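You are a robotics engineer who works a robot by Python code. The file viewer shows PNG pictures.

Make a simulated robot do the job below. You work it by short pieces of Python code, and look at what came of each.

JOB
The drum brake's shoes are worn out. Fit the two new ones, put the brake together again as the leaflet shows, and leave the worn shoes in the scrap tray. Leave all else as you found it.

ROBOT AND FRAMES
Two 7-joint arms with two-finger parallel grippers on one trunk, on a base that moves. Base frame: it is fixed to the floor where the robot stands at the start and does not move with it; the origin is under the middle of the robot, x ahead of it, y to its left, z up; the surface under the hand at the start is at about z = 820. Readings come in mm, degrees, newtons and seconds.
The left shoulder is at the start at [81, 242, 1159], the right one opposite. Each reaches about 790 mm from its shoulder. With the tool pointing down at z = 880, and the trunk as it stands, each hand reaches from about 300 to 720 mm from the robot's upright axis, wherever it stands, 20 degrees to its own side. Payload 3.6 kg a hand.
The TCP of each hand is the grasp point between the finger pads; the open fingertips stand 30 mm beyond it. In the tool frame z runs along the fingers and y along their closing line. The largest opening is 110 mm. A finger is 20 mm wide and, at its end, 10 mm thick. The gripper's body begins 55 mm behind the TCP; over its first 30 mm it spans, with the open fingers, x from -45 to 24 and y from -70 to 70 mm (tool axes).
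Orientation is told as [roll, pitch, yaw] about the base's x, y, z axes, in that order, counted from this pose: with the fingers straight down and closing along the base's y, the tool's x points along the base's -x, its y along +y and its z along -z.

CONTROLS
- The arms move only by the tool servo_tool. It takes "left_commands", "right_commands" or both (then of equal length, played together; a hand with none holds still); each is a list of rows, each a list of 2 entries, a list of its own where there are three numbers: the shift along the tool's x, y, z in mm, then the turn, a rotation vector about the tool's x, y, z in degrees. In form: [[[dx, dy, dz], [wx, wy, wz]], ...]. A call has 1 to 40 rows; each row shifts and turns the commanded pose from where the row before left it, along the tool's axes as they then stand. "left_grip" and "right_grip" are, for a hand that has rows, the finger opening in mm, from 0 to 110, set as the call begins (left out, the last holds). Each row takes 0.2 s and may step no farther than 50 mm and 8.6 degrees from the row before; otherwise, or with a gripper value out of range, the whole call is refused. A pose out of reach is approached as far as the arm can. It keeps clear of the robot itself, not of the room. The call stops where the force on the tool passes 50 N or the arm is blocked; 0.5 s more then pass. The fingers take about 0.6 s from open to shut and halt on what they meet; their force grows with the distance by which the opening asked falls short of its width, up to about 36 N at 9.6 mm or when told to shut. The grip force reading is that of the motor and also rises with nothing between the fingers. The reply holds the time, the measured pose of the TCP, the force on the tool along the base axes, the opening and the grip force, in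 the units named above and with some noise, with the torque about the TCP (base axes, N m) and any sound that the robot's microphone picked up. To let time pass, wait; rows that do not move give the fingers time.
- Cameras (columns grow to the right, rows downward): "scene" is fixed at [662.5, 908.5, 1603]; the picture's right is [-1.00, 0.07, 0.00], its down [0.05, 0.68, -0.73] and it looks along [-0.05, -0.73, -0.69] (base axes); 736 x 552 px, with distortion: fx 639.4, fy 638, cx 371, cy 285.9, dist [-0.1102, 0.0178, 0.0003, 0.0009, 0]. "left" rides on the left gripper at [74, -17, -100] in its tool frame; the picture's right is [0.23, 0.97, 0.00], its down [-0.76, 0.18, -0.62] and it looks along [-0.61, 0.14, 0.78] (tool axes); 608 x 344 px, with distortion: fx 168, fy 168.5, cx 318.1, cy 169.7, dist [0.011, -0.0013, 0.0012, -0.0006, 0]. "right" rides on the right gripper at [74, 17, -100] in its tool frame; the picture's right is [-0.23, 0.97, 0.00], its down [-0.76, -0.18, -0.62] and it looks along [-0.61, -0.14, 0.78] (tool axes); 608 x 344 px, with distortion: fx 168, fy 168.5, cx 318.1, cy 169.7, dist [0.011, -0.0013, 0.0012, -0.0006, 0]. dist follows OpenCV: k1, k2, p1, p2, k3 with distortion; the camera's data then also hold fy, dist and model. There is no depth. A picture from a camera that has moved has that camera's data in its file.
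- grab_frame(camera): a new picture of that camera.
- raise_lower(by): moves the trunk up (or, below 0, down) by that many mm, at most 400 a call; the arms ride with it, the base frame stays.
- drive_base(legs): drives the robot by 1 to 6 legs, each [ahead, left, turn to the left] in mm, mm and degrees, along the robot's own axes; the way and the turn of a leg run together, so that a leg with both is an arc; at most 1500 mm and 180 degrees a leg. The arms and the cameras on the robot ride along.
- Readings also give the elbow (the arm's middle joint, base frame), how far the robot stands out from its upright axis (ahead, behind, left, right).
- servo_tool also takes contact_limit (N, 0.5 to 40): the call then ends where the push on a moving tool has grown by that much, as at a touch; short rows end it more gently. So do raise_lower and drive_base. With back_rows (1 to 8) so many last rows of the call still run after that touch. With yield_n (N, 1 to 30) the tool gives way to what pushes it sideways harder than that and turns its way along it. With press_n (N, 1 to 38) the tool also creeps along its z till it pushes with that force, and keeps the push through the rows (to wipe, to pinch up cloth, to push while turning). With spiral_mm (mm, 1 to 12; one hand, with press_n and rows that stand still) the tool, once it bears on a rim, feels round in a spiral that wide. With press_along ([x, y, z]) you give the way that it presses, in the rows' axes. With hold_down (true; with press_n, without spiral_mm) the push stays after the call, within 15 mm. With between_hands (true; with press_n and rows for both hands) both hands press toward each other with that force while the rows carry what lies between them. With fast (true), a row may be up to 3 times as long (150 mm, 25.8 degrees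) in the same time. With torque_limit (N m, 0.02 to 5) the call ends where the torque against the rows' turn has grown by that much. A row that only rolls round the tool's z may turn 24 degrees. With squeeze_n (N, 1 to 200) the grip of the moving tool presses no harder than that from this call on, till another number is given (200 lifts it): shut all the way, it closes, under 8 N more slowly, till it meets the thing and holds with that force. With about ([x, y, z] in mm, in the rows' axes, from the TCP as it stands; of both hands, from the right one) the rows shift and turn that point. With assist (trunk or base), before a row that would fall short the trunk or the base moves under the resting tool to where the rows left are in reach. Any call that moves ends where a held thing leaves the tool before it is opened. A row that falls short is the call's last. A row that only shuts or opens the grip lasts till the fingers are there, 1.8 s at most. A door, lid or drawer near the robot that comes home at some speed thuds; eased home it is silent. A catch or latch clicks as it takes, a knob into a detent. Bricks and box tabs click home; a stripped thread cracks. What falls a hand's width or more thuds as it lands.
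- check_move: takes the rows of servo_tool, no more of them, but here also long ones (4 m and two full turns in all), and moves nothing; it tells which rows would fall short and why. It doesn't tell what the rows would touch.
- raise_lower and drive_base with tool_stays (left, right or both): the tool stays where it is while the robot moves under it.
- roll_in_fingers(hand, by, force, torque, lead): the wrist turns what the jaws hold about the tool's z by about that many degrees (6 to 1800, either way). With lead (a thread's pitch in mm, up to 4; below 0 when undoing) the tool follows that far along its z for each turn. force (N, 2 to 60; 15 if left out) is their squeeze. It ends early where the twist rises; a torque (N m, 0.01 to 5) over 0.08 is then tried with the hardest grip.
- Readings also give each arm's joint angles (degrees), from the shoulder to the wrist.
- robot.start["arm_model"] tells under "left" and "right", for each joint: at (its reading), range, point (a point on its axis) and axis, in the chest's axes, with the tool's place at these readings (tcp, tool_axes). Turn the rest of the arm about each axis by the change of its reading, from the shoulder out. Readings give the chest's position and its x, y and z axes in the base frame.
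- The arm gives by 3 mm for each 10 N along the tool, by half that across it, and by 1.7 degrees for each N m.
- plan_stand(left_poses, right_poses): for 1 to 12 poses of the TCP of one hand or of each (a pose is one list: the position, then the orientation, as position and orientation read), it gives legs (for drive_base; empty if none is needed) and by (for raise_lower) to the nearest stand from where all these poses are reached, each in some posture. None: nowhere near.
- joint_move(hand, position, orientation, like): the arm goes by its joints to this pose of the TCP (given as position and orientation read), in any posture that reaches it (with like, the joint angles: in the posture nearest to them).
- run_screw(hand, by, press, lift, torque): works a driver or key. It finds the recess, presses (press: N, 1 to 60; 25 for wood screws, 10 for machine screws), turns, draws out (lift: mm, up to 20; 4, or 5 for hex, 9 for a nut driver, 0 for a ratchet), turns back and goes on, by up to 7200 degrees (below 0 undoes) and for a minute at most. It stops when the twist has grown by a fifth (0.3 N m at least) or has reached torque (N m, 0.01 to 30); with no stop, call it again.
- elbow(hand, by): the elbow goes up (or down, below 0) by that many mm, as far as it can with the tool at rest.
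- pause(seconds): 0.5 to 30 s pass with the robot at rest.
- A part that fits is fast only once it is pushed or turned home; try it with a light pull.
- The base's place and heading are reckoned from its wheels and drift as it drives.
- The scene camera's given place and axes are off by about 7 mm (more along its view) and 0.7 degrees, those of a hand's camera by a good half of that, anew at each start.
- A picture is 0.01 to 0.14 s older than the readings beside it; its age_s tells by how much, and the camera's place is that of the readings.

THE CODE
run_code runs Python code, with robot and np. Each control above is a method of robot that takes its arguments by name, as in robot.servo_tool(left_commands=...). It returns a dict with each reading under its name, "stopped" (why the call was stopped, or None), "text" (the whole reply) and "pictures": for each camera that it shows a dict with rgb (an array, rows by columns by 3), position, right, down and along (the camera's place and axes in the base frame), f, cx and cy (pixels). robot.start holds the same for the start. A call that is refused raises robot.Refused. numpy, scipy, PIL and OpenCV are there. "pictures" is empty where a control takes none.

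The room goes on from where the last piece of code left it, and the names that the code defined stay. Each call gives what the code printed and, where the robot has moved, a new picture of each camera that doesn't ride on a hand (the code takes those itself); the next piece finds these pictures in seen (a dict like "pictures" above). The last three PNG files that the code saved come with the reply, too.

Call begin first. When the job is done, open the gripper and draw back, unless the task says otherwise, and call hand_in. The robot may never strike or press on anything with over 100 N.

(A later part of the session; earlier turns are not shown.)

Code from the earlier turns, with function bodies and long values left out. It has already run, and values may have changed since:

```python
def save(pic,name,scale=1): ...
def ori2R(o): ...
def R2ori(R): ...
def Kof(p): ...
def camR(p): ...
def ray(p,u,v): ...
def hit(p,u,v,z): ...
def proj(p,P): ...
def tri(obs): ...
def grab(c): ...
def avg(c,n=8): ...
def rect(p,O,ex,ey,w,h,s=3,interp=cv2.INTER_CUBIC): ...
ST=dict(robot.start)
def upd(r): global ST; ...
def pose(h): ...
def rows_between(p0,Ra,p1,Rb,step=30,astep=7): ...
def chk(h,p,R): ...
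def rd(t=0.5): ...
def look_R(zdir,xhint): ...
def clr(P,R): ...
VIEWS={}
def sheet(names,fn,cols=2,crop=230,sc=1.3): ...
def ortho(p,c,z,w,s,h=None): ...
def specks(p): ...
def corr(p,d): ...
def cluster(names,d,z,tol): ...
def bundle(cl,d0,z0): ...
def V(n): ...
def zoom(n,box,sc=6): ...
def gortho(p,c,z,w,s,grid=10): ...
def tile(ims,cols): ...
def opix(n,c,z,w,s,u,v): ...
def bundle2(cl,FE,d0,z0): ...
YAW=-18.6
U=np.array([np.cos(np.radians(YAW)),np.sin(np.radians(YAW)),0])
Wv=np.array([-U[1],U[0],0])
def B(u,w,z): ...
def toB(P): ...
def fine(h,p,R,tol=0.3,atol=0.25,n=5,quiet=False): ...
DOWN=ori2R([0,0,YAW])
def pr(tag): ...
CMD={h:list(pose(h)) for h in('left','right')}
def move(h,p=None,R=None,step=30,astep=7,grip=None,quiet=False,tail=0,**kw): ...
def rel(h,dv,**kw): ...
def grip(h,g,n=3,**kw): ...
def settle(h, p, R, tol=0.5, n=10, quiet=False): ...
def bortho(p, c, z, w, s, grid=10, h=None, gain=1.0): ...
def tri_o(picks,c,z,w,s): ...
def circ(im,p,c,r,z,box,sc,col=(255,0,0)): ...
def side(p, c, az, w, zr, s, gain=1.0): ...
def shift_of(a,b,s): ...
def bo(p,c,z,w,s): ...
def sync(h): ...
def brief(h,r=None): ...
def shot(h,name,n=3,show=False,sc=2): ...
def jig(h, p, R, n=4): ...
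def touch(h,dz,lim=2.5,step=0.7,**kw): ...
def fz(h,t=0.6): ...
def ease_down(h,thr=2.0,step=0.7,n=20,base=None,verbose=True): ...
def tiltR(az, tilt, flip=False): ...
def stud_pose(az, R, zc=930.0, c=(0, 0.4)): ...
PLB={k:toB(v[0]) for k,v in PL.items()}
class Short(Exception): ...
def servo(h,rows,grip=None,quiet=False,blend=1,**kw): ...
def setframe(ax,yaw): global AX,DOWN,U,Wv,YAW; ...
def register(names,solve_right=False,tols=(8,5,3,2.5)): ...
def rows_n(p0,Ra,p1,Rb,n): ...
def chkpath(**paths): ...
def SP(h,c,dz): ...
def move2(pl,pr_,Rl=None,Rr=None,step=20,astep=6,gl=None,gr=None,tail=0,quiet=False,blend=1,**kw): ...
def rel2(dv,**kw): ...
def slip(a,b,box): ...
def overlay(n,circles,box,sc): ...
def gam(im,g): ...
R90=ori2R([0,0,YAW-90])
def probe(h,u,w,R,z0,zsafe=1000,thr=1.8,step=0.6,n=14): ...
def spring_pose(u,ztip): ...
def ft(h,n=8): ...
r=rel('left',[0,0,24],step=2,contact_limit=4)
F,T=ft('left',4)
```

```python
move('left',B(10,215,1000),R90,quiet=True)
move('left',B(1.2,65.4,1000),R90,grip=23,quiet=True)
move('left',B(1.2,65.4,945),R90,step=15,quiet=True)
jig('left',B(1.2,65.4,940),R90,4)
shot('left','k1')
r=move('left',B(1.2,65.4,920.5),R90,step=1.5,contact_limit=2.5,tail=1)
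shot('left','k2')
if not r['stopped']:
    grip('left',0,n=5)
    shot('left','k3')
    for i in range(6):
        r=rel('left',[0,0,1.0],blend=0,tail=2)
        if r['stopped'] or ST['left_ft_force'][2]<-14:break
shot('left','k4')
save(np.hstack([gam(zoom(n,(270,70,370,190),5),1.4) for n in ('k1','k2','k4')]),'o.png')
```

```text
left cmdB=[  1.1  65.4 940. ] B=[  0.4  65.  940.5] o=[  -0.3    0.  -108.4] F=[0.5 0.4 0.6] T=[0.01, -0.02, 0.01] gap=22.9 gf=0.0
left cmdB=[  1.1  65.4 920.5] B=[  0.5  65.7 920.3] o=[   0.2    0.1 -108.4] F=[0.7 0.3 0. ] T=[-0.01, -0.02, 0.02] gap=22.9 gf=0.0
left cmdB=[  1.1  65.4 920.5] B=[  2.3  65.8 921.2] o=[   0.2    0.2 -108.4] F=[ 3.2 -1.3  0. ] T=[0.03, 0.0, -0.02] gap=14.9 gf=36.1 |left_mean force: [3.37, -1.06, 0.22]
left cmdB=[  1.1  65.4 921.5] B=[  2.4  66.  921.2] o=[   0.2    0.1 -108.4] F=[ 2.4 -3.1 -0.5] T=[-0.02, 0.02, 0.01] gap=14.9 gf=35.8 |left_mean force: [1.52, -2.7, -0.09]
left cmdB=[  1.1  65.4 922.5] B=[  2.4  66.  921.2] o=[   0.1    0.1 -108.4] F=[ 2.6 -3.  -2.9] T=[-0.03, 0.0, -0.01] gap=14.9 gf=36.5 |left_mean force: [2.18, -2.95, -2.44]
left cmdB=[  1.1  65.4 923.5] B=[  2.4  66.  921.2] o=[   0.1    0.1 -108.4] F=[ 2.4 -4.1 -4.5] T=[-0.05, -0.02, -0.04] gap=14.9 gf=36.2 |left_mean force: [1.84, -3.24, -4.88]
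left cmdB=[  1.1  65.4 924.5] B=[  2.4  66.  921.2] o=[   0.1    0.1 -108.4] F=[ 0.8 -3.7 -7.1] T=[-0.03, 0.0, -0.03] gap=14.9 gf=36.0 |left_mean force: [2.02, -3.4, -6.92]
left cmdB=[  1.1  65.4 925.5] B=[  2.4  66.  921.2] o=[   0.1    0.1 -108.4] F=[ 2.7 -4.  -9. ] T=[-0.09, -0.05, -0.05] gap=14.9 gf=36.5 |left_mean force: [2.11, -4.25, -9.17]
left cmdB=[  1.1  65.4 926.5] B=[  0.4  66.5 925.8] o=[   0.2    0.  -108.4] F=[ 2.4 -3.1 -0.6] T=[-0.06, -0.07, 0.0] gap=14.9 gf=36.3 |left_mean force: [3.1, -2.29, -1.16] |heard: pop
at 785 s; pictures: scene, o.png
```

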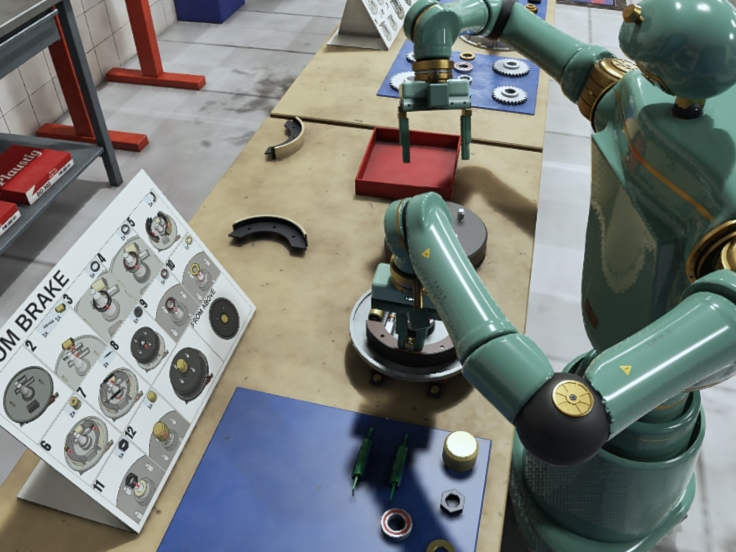

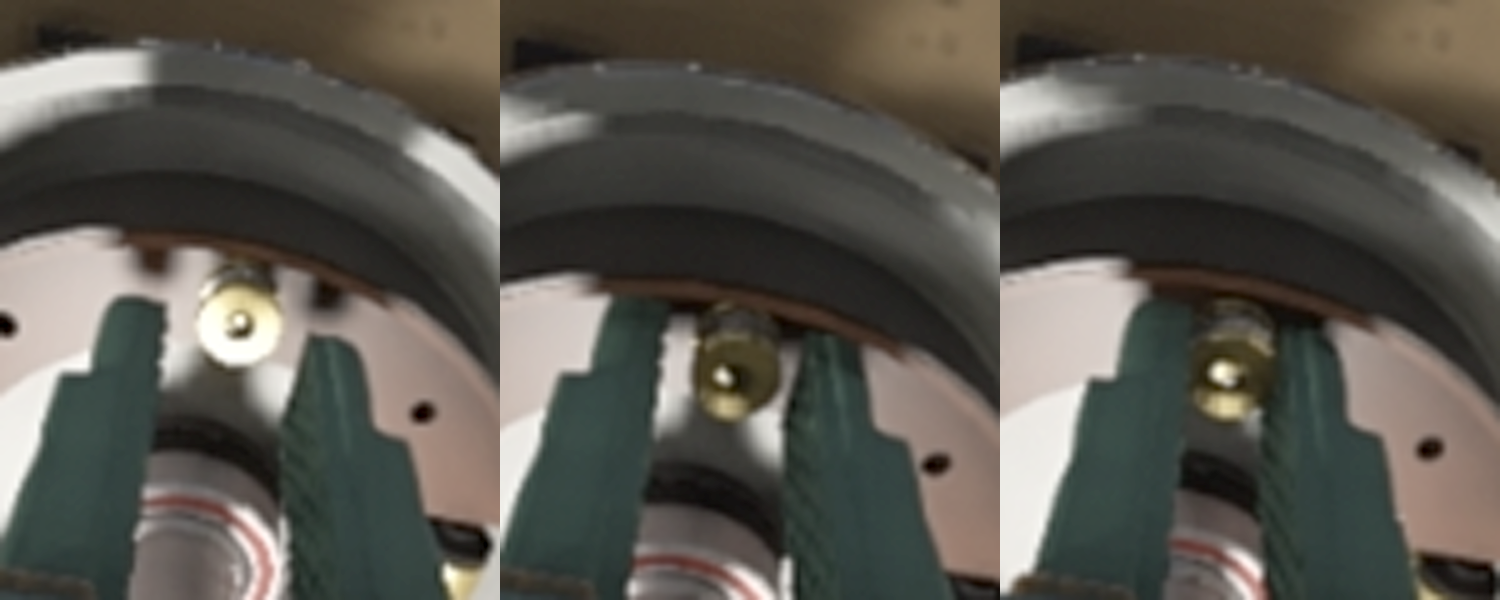

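```python
rel('left',U*0.6,blend=0,quiet=True)
r=rel('left',[0,0,16],step=1.5,contact_limit=5)
assert not r['stopped']
shot('left','k5')
move('left',B(1.6,65.4,1000),R90,step=15,quiet=True)
move('left',B(95,255,1000),R90,step=20,quiet=True)
move('left',B(95,255,880),R90,step=15,quiet=True)
jig('left',B(95,255,875),R90,4)
move('left',B(95,255,860),R90,step=1.5,contact_limit=2.5)
ease_down('left',thr=1.5,step=0.6,n=14)
shot('left','k6')
grip('left',26,n=4)
PLB['cupL']=toB(CMD['left'][0])
rel('left',[0,0,30],step=5,quiet=True)
shot('left','k7')
save(np.hstack([gam(zoom(n,(270,70,370,190),5),1.4) for n in ('k5','k6','k7')]),'o.png')
```

```text
left cmdB=[  1.7  65.5 942.5] B=[  1.2  66.4 943.1] o=[   0.1    0.1 -108.4] F=[-0.3  0.3 -0.3] T=[0.01, 0.0, 0.03] gap=14.9 gf=35.5
left cmdB=[ 95.  255.1 875.1] B=[ 94.9 255.6 875.5] o=[   0.     0.1 -108.6] F=[1.3 0.  0.3] T=[0.04, 0.0, 0.02] gap=14.9 gf=36.1
left cmdB=[ 95.1 255.1 860.1] B=[ 96.5 255.6 861.2] o=[  -0.1    0.2 -108.8] F=[0.4 0.1 0.2] T=[0.01, -0.02, 0.0] gap=14.9 gf=36.1
   859.5 858.7 [ 0.22  0.15 -0.19] 
   858.9 859.9 [-0.24  0.35 -0.18] 
   858.3 859.3 [ 0.28 -0.1  -0.14] 
   857.7 857.7 [-0.21 -0.31 -0.35] 
   857.1 857.2 [ 0.2  -0.54  0.13] 
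   856.5 856.9 [ 0.43 -0.04  1.02] 
   855.9 857.0 [-0.64  0.59  1.89] 
left cmdB=[ 95.1 255.1 855.9] B=[ 95.9 253.9 855.4] o=[  -0.1    0.1 -108.5] F=[ 0.7  0.9 -0.3] T=[0.0, -0.01, -0.04] gap=25.5 gf=0.2 |left_mean force: [-0.03, 0.22, 0.34]
at 810 s; pictures: scene, o.png
```

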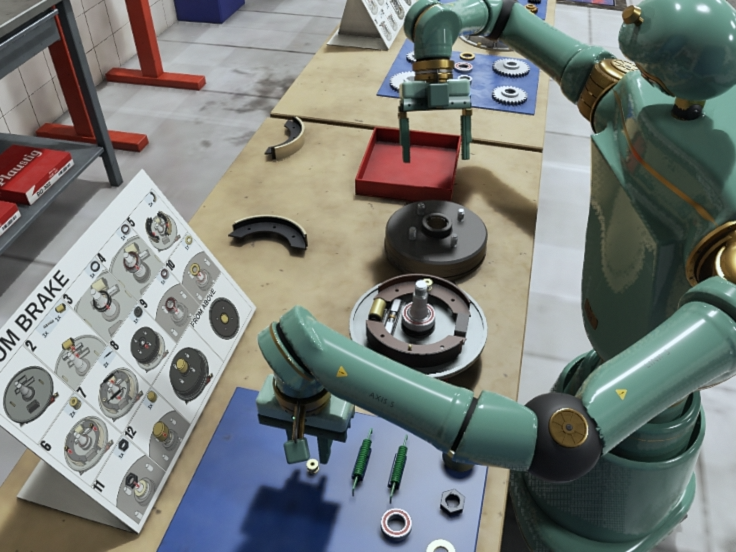

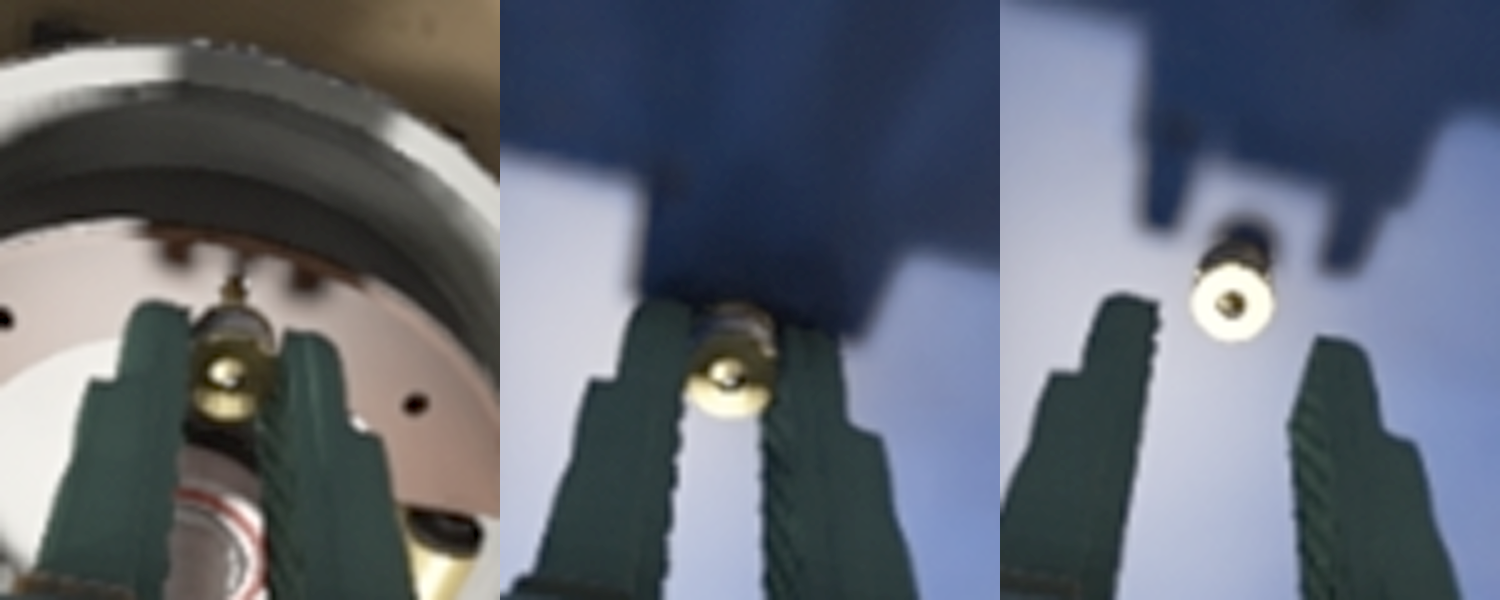

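```python
move('left',B(95,255,1000),R90,quiet=True)
move('left',B(1.6,-64.4,1000),R90,grip=23,quiet=True)
move('left',B(1.6,-64.4,945),R90,step=15,quiet=True,contact_limit=4)
jig('left',B(1.6,-64.4,940),R90,4)
shot('left','k8')
r=move('left',B(1.6,-64.4,920.5),R90,step=1.5,contact_limit=2.5,tail=1)
shot('left','k9')
assert not r['stopped']
grip('left',0,n=5)
shot('left','k10')
for i in range(8):
    r=rel('left',[0,0,1.0],blend=0,tail=2)
    if r['stopped'] or ST['left_ft_force'][2]<-16 or 'heard' in r:break
shot('left','k11')
save(np.hstack([gam(zoom(n,(270,70,370,190),5),1.4) for n in ('k8','k9','k11')]),'o.png')
```

```text
left cmdB=[  1.4 -64.2 940.1] B=[  0.4 -62.9 940.7] o=[  -0.1   -0.3 -108.6] F=[0.3 0.2 1.1] T=[0.02, 0.0, -0.02] gap=22.9 gf=0.0
left cmdB=[  1.7 -64.4 920.6] B=[  2.6 -64.1 921.8] o=[  -0.1   -0.3 -108.6] F=[-0.2  0.1 -0.2] T=[0.01, 0.0, 0.0] gap=22.9 gf=0.0
left cmdB=[  1.7 -64.4 920.6] B=[  2.1 -64.2 921.5] o=[   0.     0.  -108.7] F=[-2.2  1.8  1.1] T=[-0.02, -0.01, -0.06] gap=14.8 gf=35.4 |left_mean force: [-1.77, 0.78, 0.91]
left cmdB=[  1.7 -64.4 921.6] B=[  2.1 -64.2 921.6] o=[   0.     0.  -108.7] F=[-1.6 -0.3 -2.5] T=[0.0, 0.02, 0.02] gap=14.8 gf=35.9 |left_mean force: [-2.43, 0.79, -1.64]
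left cmdB=[  1.7 -64.4 922.6] B=[  2.2 -64.2 921.6] o=[   0.     0.  -108.7] F=[-2.   0.7 -4. ] T=[-0.01, 0.0, -0.01] gap=14.8 gf=36.2 |left_mean force: [-2.86, 0.1, -4.79]
left cmdB=[  1.7 -64.4 923.6] B=[  2.2 -64.2 921.6] o=[   0.     0.1 -108.7] F=[-2.4  0.1 -5.6] T=[-0.01, -0.01, -0.04] gap=14.8 gf=35.9 |left_mean force: [-2.52, 0.22, -6.9]
left cmdB=[  1.7 -64.4 924.6] B=[  2.2 -64.2 921.6] o=[  -0.1    0.1 -108.7] F=[-1.5  0.3 -8.7] T=[0.0, 0.03, -0.04] gap=14.8 gf=35.6 |left_mean force: [-2.8, 0.12, -9.55]
left cmdB=[  1.7 -64.4 925.6] B=[  1.3 -63.7 925.5] o=[   0.1    0.1 -108.7] F=[-0.2  0.2  0.2] T=[-0.01, -0.02, 0.02] gap=14.8 gf=36.6 |left_mean force: [-0.04, 0.38, 0.02] |heard: pop
at 829 s; pictures: scene, o.png
```

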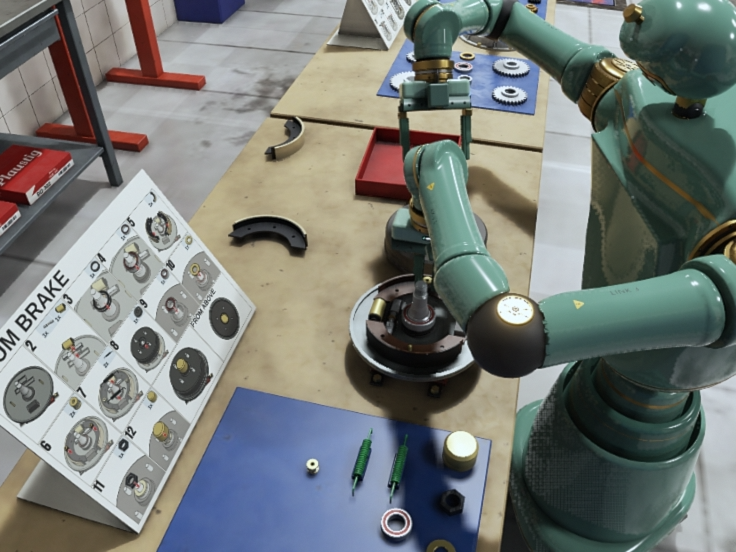

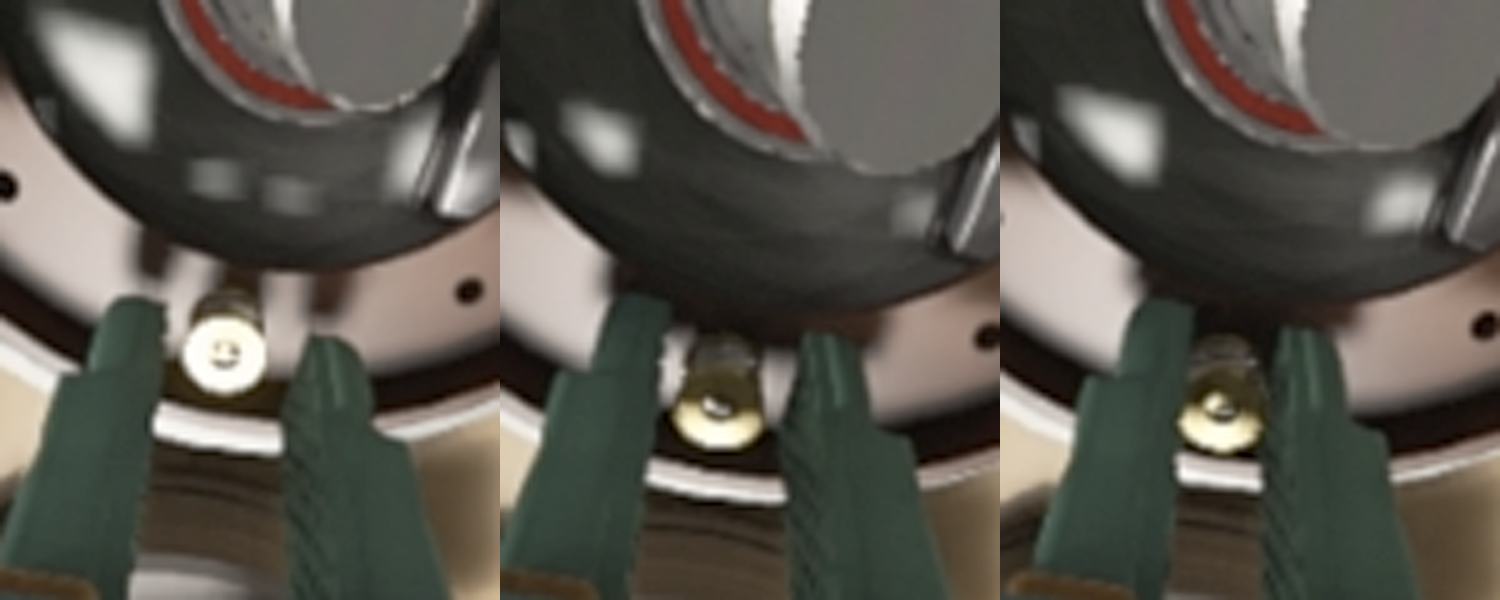

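```python
rel('left',-U*0.3,blend=0,quiet=True)
r=rel('left',[0,0,16],step=1.5,contact_limit=5)
assert not r['stopped']
shot('left','k12')
move('left',B(1.4,-64.4,1000),R90,step=15,quiet=True)
move('left',B(95,195,1000),R90,step=20,quiet=True)
move('left',B(95,195,880),R90,step=15,quiet=True)
jig('left',B(95,195,875),R90,4)
move('left',B(95,195,860),R90,step=1.5,contact_limit=2.5)
ease_down('left',thr=1.5,step=0.6,n=14,verbose=False)
grip('left',26,n=4)
PLB['cupR']=toB(CMD['left'][0])
rel('left',[0,0,30],step=5,quiet=True)
shot('left','k13')
move('left',B(95,195,1000),R90,quiet=True,grip=90)
for n,p,o in [('i1',B(0,0,1000),[0,0,YAW-90]),('i2',B(0,-90,1000),[0,0,YAW-90]),('i3',B(10,0,1000),[0,0,YAW]),('i4',B(20,70,1000),[0,0,YAW]),('i5',B(20,-60,1000),[0,0,YAW])]:
    move('left',p,o,quiet=True);jig('left',p,o,2);shot('left',n)
save(tile([bortho(V(n),(0,0),888,200,4,gain=1.5) for n in ['i1','i3','i4','i5']],2),'o.png')
```

```text
left cmdB=[  1.4 -64.5 941.6] B=[  1.2 -65.1 941.3] o=[   0.1    0.1 -108.7] F=[-0.5  0.3 -0.1] T=[0.03, -0.03, -0.01] gap=14.8 gf=36.1
left cmdB=[ 95.1 195.  875. ] B=[ 96.  194.8 875.1] o=[   0.     0.1 -108.7] F=[-0.8  0.8  0.2] T=[0.0, -0.01, -0.01] gap=14.8 gf=35.8
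left cmdB=[ 95.  195.1 860.2] B=[ 95.3 196.3 862. ] o=[   0.1    0.1 -108.7] F=[-0.5 -0.1 -0.5] T=[0.02, -0.01, -0.01] gap=14.8 gf=36.4
left cmdB=[ 95.  195.1 855.4] B=[ 95.6 196.  856.2] o=[  -0.1    0.1 -108.2] F=[-0.1  0.4 -0.4] T=[0.0, 0.0, -0.01] gap=25.8 gf=0.1 |left_mean force: [-0.2, -0.1, 0.1]
left cmdB=[   0.1   -0.2 1000.1] B=[   0.7   -1.4 1000.8] o=[   0.1    0.  -108.5] F=[-0.7  0.   0.4] T=[0.02, -0.01, 0.01] gap=89.6 gf=0.1
left cmdB=[   0.1  -90.  1000. ] B=[  0.8 -90.2 999.6] o=[   0.1    0.  -108.5] F=[-0.3 -0.2  0.2] T=[-0.02, -0.01, 0.01] gap=89.6 gf=0.2
left cmdB=[   9.9    0.  1000.1] B=[   9.3    0.4 1001. ] o=[ -0.1   0.1 -18.6] F=[-0.1 -1.  -0.5] T=[-0.03, 0.01, -0.02] gap=89.6 gf=0.0
left cmdB=[  20.1   69.9 1000.1] B=[  21.6   69.4 1000.8] o=[ -0.1   0.1 -18.6] F=[ 0.7  0.1 -0.5] T=[-0.01, 0.0, -0.01] gap=89.6 gf=0.1
left cmdB=[  20.  -60. 1000.] B=[  20.3  -60.2 1000.2] o=[ -0.1   0.1 -18.6] F=[ 0.4 -0.3  0.5] T=[0.03, -0.05, 0.0] gap=89.6 gf=0.0
at 873 s; pictures: scene, o.png
```

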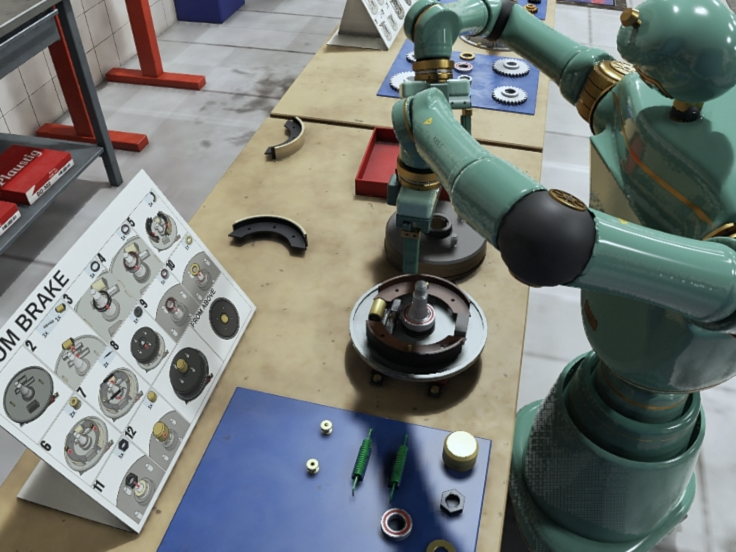

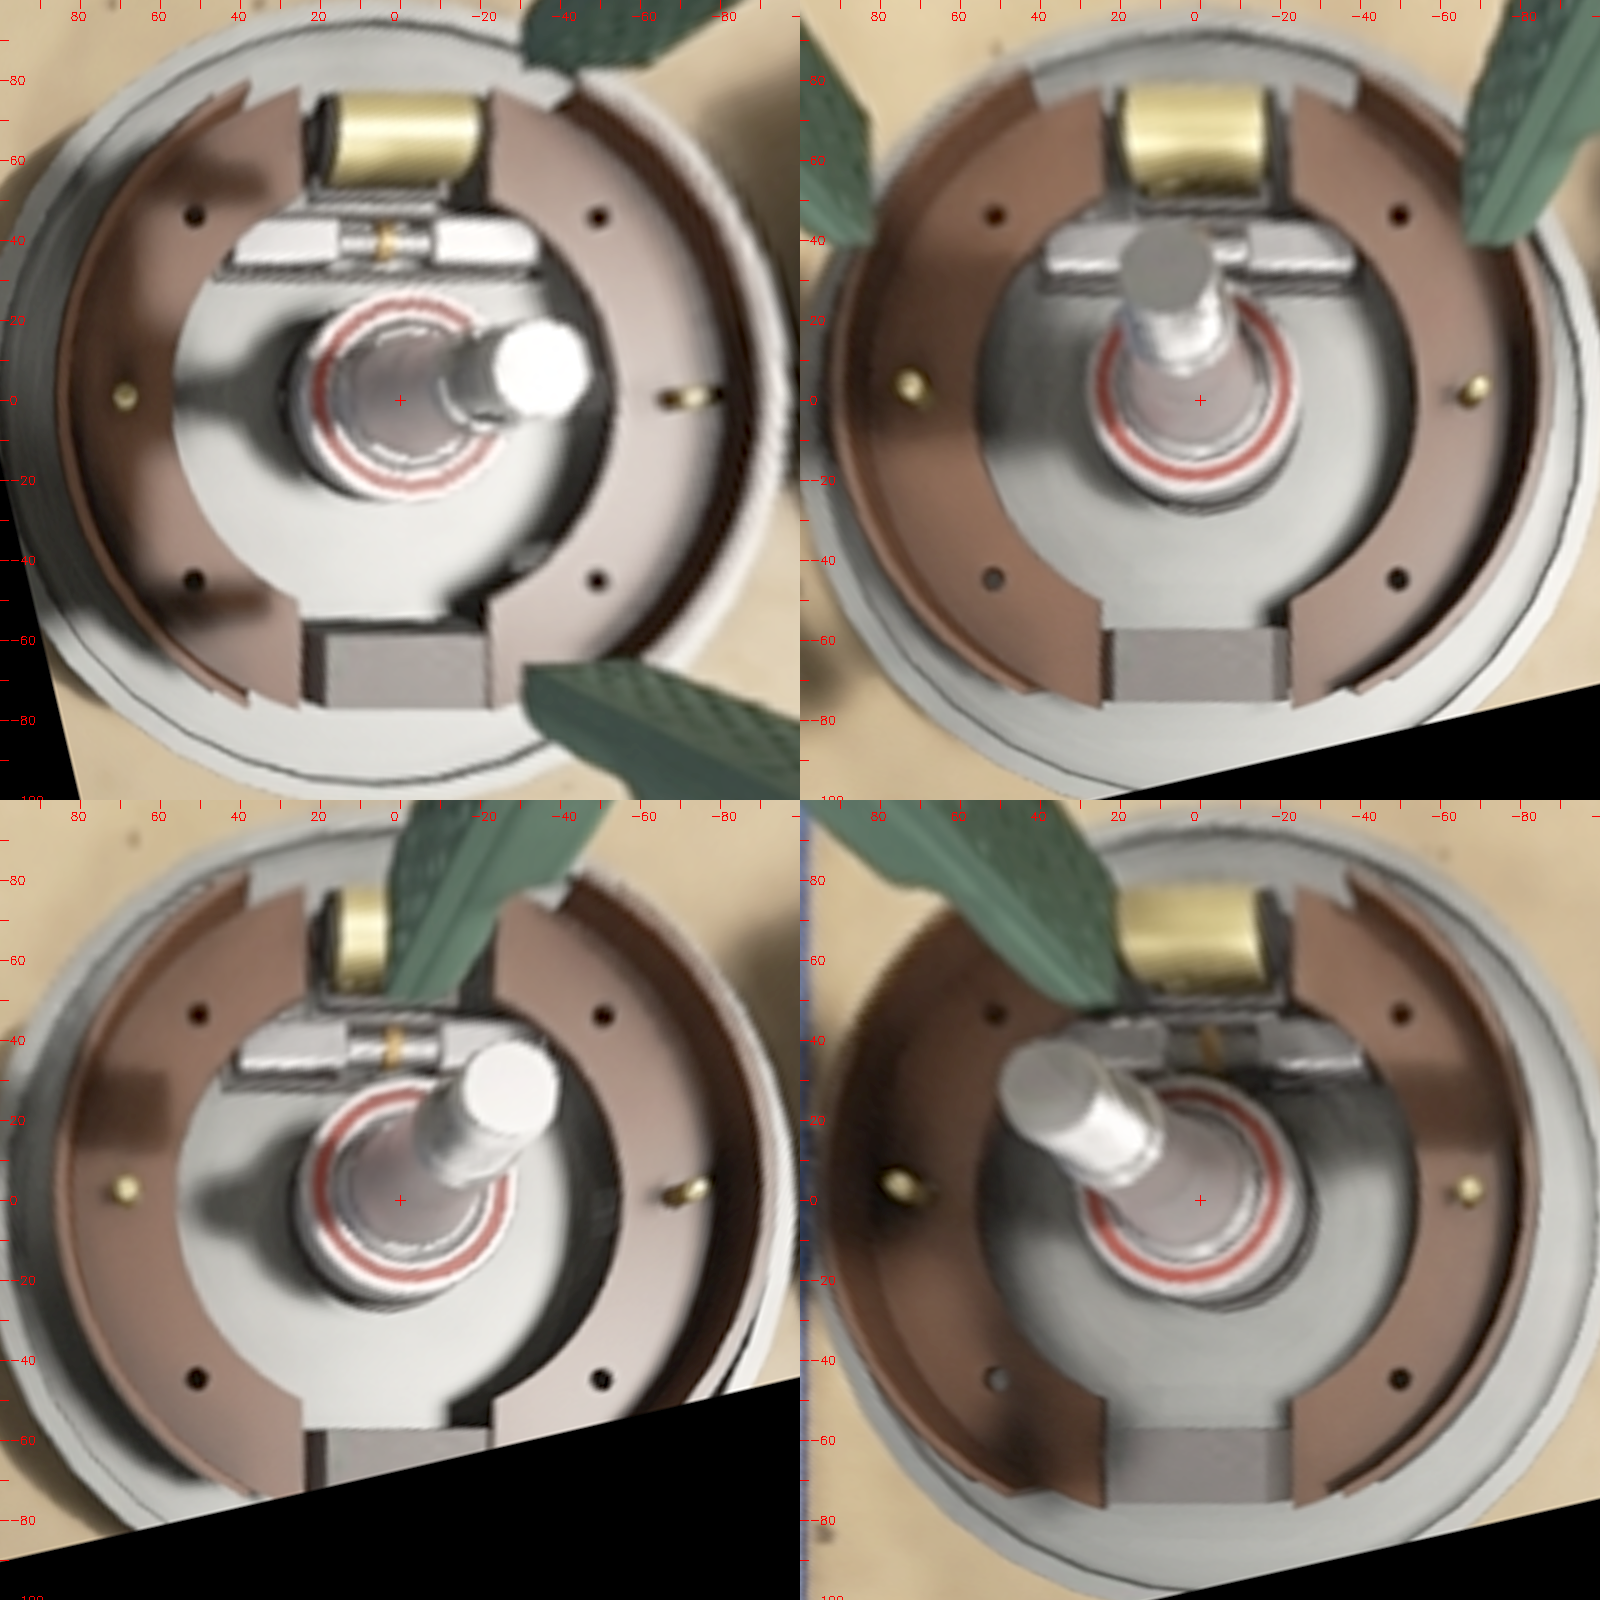

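```python
move('left',B(0,150,1050),DOWN,quiet=True)
move('left',B(-40,330,1060),DOWN,quiet=True)
R180=ori2R([0,0,YAW-180])
move('right',B(30,-200,1030),R180,grip=42,quiet=True)
chk('right',B(1,70.2,1000),R180)
move('right',B(1,70.2,1010),R180)
move('right',B(1,70.2,950),R180,step=10,quiet=True)
jig('right',B(1,70.2,945),R180,6)
shot('right','j1');print(ST['right_joint angles'])
save(np.hstack([bortho(V('j1'),(0,50),888,140,6,gain=1.5)]),'o.png');save(VIEWS['j1'],'j1.png',2)
```

```text
every row is in reach
right cmdB=[   1.3   70.1 1009.4] B=[   1.9   69.9 1008. ] o=[  0.1   0.  161.3] F=[-0.1 -0.4 -0.4] T=[0.0, -0.02, 0.01] gap=42.4 gf=0.0
right cmdB=[  1.   70.1 945.1] B=[  1.2  69.7 945.7] o=[ -0.1   0.  161.7] F=[0.7 0.3 0.4] T=[0.02, -0.02, -0.01] gap=42.4 gf=0.1
[114.9, -10.8, -99.0, 67.2, -106.7, 101.6, 63.1]
at 888 s; pictures: scene, o.png, j1.png
```

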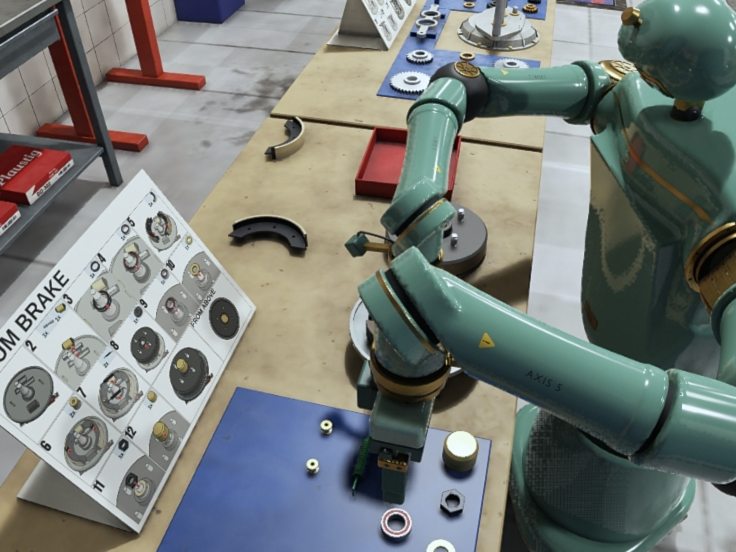

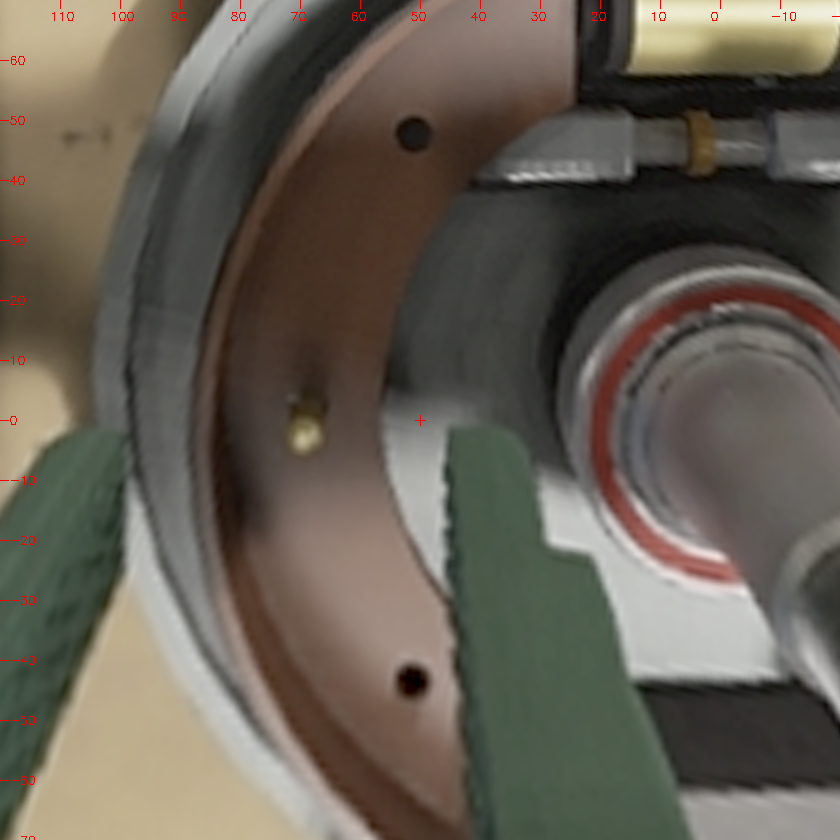

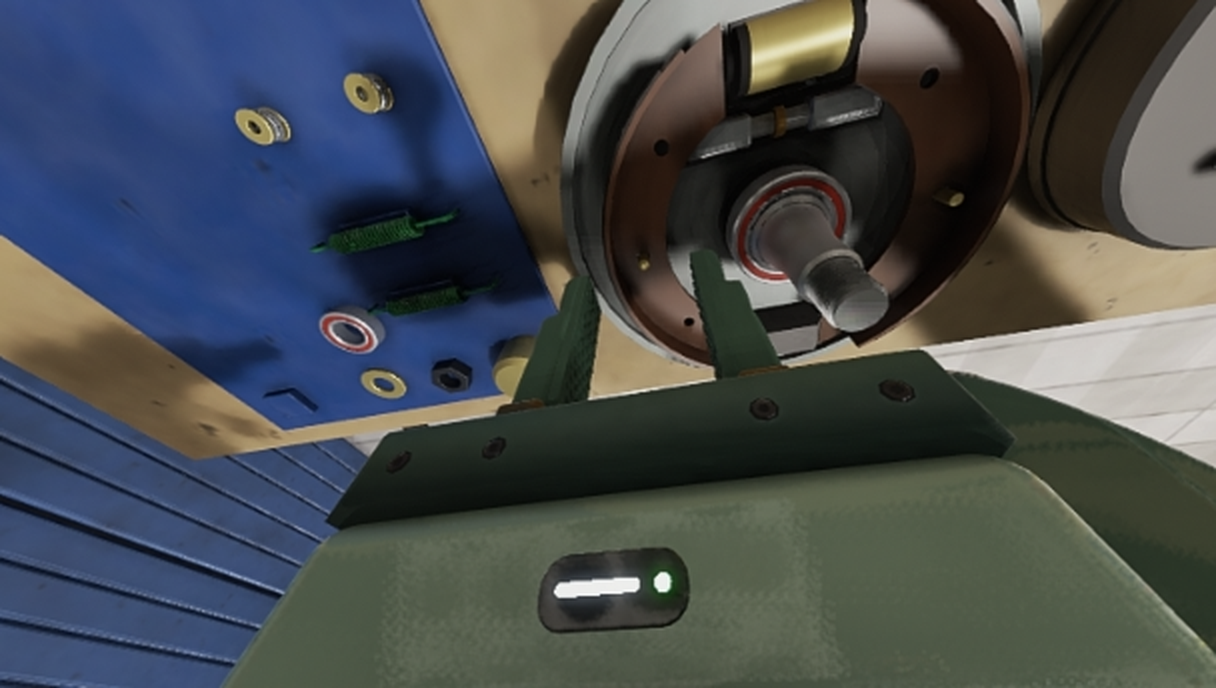

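```python
r=move('right',B(1.2,70.6,912),R180,step=2,contact_limit=3,tail=1)
assert not r['stopped']
shot('right','j2')
grip('right',0,n=8,squeeze_n=15)
grip('right',0,n=3,squeeze_n=200)
shot('right','j3')
for i in range(4):
    r=rel('right',[0,0,1.5],blend=0,tail=2)
    if r['stopped'] or ST['right_ft_force'][2]<-16:break
shot('right','j4')
save(np.hstack([gam(zoom(n,(260,40,400,200),4),1.5) for n in ('j2','j3','j4')]),'o.png')
```

```text
right cmdB=[  1.2  70.7 912. ] B=[  1.2  71.1 911.9] o=[ -0.1   0.  161.7] F=[ 0.4 -0.2  0.3] T=[-0.01, -0.02, 0.02] gap=42.4 gf=0.1
right cmdB=[  1.2  70.7 912. ] B=[  1.4  71.3 912. ] o=[  0.   -0.1 161.7] F=[-1.6 -0.3  0.8] T=[-0.03, 0.02, 0.01] gap=30.1 gf=13.6 |right_mean force: [-0.5, -0.14, 0.58]
right cmdB=[  1.2  70.7 912. ] B=[  1.2  70.9 912.2] o=[ -0.2   0.2 161.9] F=[1.4 2.5 0.4] T=[0.06, 0.09, 0.0] gap=29.8 gf=35.3 |right_mean force: [0.4, 0.94, -0.1]
right cmdB=[  1.2  70.7 913.5] B=[  2.1  70.  914.1] o=[  0.    0.4 161.9] F=[ 0.3  0.6 -1.7] T=[0.05, 0.03, 0.03] gap=29.8 gf=34.8 |right_mean force: [0.43, -0.05, -1.64]
right cmdB=[  1.2  70.7 915. ] B=[  1.1  70.3 914.3] o=[ -0.1   0.4 161.9] F=[ 0.3  1.3 -1.8] T=[0.01, -0.02, 0.01] gap=29.8 gf=34.0 |right_mean force: [0.26, 0.73, -2.03]
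right cmdB=[  1.2  70.7 916.5] B=[  1.5  69.8 916.8] o=[ -0.1   0.4 161.9] F=[ 0.8  3.  -2.6] T=[0.1, -0.07, 0.0] gap=29.8 gf=34.6 |right_mean force: [0.62, 1.92, -2.62]
right cmdB=[  1.2  70.7 918. ] B=[  1.4  69.8 917.1] o=[ -0.1   0.4 161.9] F=[ 0.5  2.7 -3.9] T=[0.06, -0.08, -0.01] gap=29.8 gf=34.4 |right_mean force: [1.13, 2.21, -3.39]
at 899 s; pictures: scene, o.png
```

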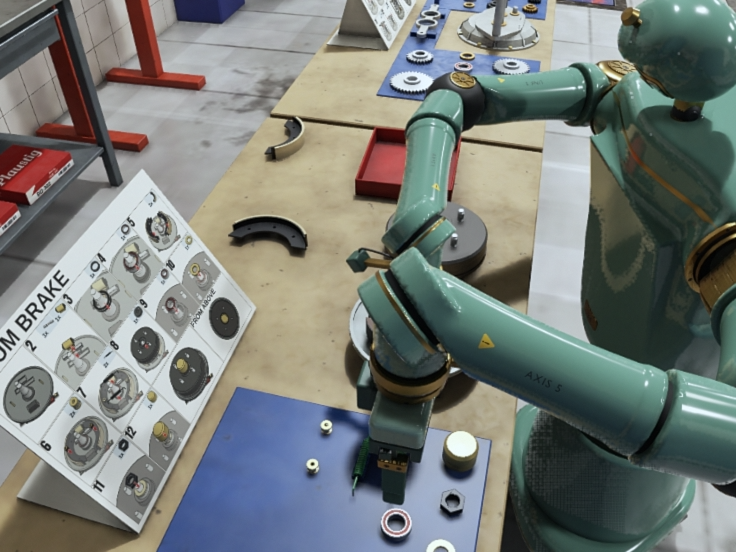

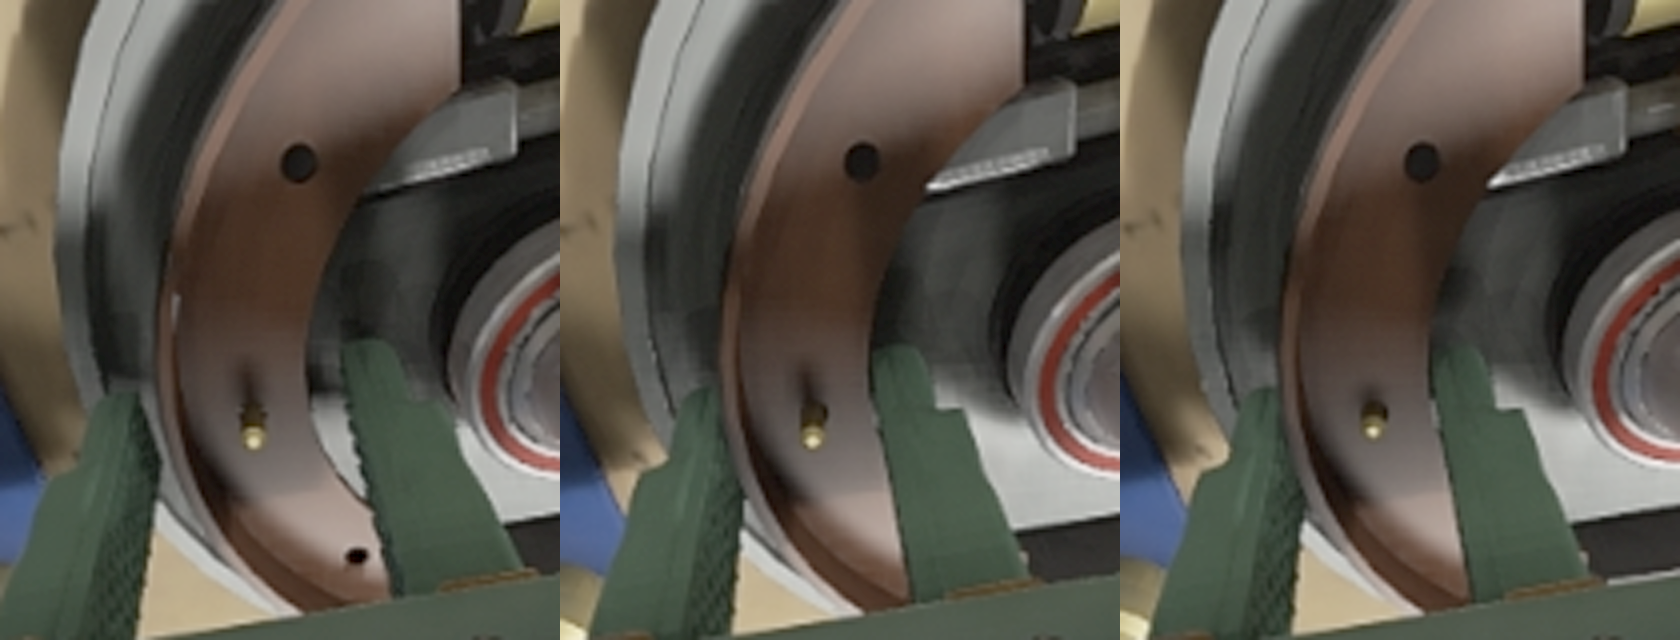

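```python
rel('right',Wv*0.4,blend=0,quiet=True)
r=rel('right',[0,0,16],step=1.5,contact_limit=6)
assert not r['stopped']
r=rel('right',[0,0,30],step=3,contact_limit=6)
shot('right','j5')
move('right',B(1.2,71,1025),R180,step=10,quiet=True)
shot('right','j6')
move('right',B(105,-470,1025),R180,step=20)
shot('right','j7',show=True)
save(np.hstack([bortho(V(n),(105,-490),862,260,3,grid=10) for n in ('j7','f1')]),'o.png')
```

```text
right cmdB=[  1.2  71.1 934. ] B=[  0.3  70.7 935.1] o=[ -0.1   0.4 161.8] F=[-0.2 -0.6 -2.6] T=[0.03, 0.01, -0.01] gap=29.8 gf=35.2
right cmdB=[  1.2  71.1 964. ] B=[ -0.8  69.9 965. ] o=[  0.    0.4 161.8] F=[-0.3  0.  -2.8] T=[0.04, 0.02, -0.01] gap=29.8 gf=34.5
right cmdB=[ 105.3 -470.  1025.8] B=[ 105.7 -470.  1026.7] o=[ -0.1   0.4 161.8] F=[ 0.2 -0.9 -1.6] T=[0.02, 0.01, 0.02] gap=29.8 gf=34.5
at 914 s; pictures: scene, j7.png, o.png
```

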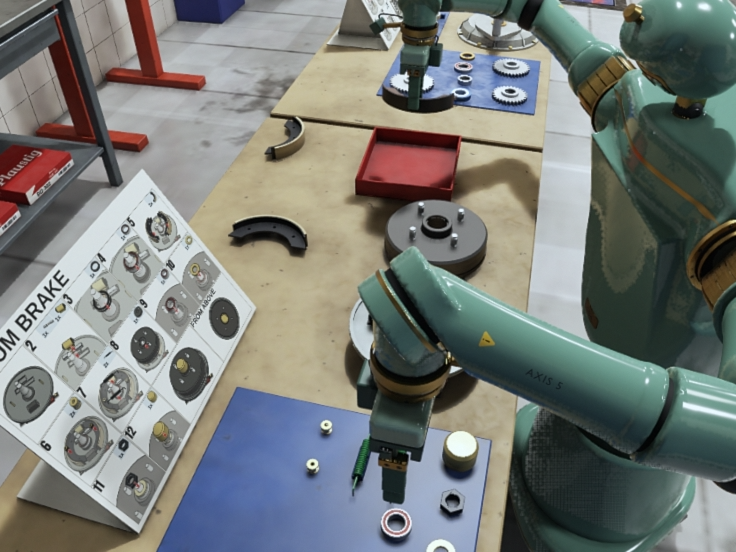

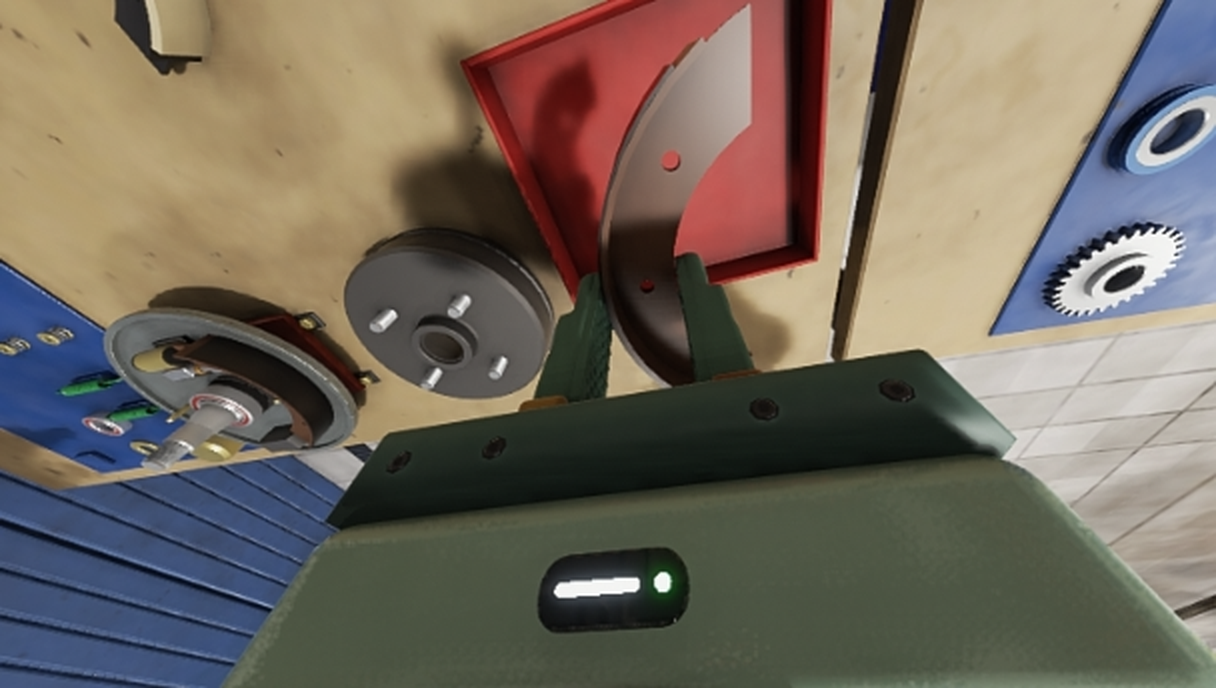

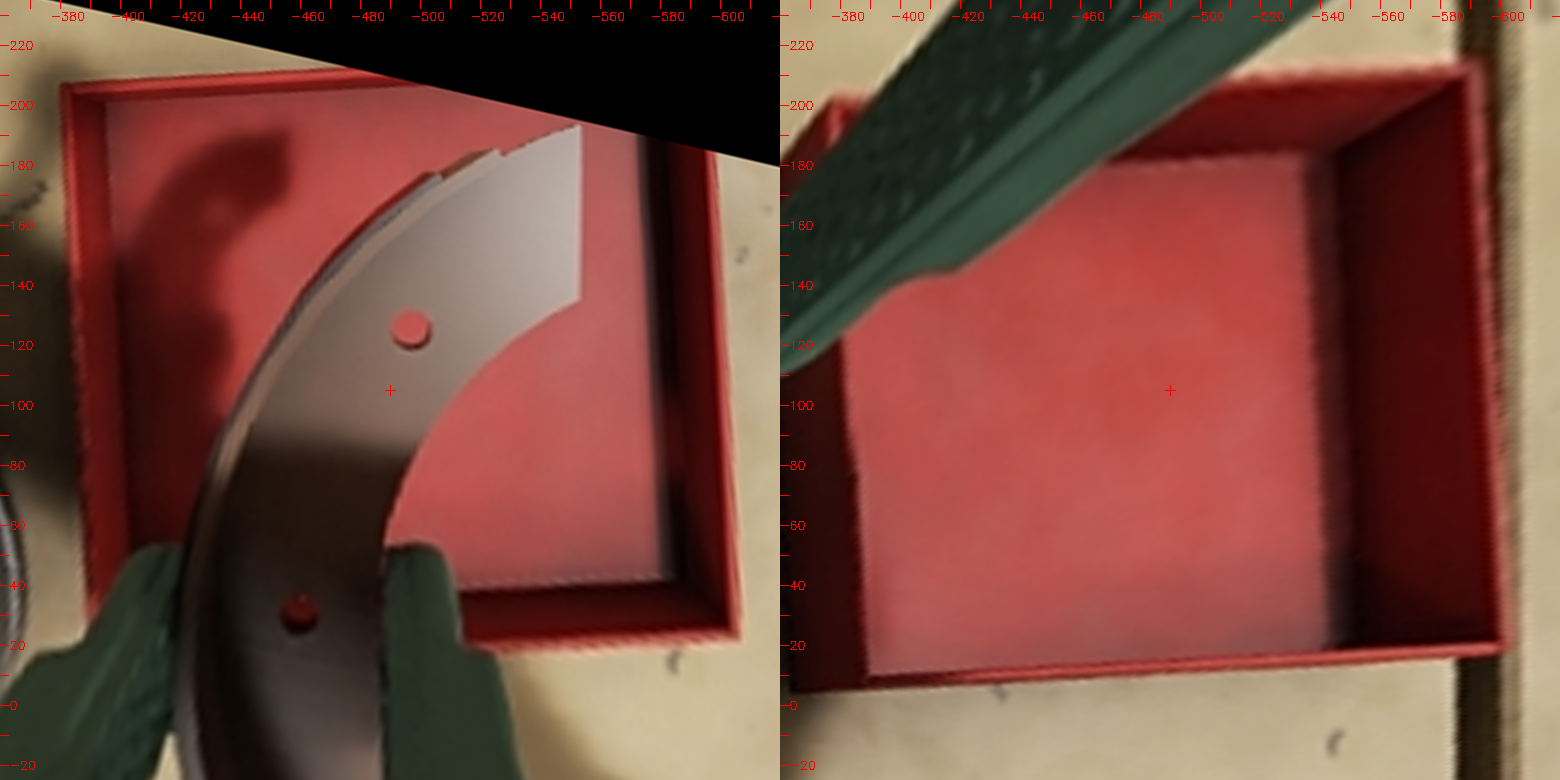

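```python
move('right',B(110,-440,1000),R180,step=15,quiet=True)
move('right',B(110,-440,910),R180,step=15,quiet=True)
shot('right','j8')
r=move('right',B(110,-440,872),R180,step=3,contact_limit=3)
if not r['stopped']: touch('right',-16,lim=3,step=1)
ease_down('right',thr=1.5,n=6)
shot('right','j9')
sheet(['j8','j9'],'sheet.png',cols=1,sc=2,crop=210)
```

```text
right cmdB=[ 110. -440.  872.] B=[ 109.3 -438.2  872.8] o=[  0.    0.2 161.3] F=[-0.5  0.1 -3.3] T=[0.03, -0.03, 0.0] gap=29.8 gf=34.9
right cmdB=[ 110.  -440.   867.3] B=[ 111.3 -440.   867.3] o=[  0.    0.2 161.3] F=[ 0.3 -0.5 -2.8] T=[-0.01, -0.03, -0.02] gap=29.8 gf=35.1 STOP:stopped in row 8 (right hand): the force on the tool changed by as much as was asked; the commanded pose now l
   866.6 867.1 [-0.43  0.36 -1.34] 
   865.9 867.0 [-0.77  0.33  1.14]
at 925 s; pictures: scene, sheet.png
```

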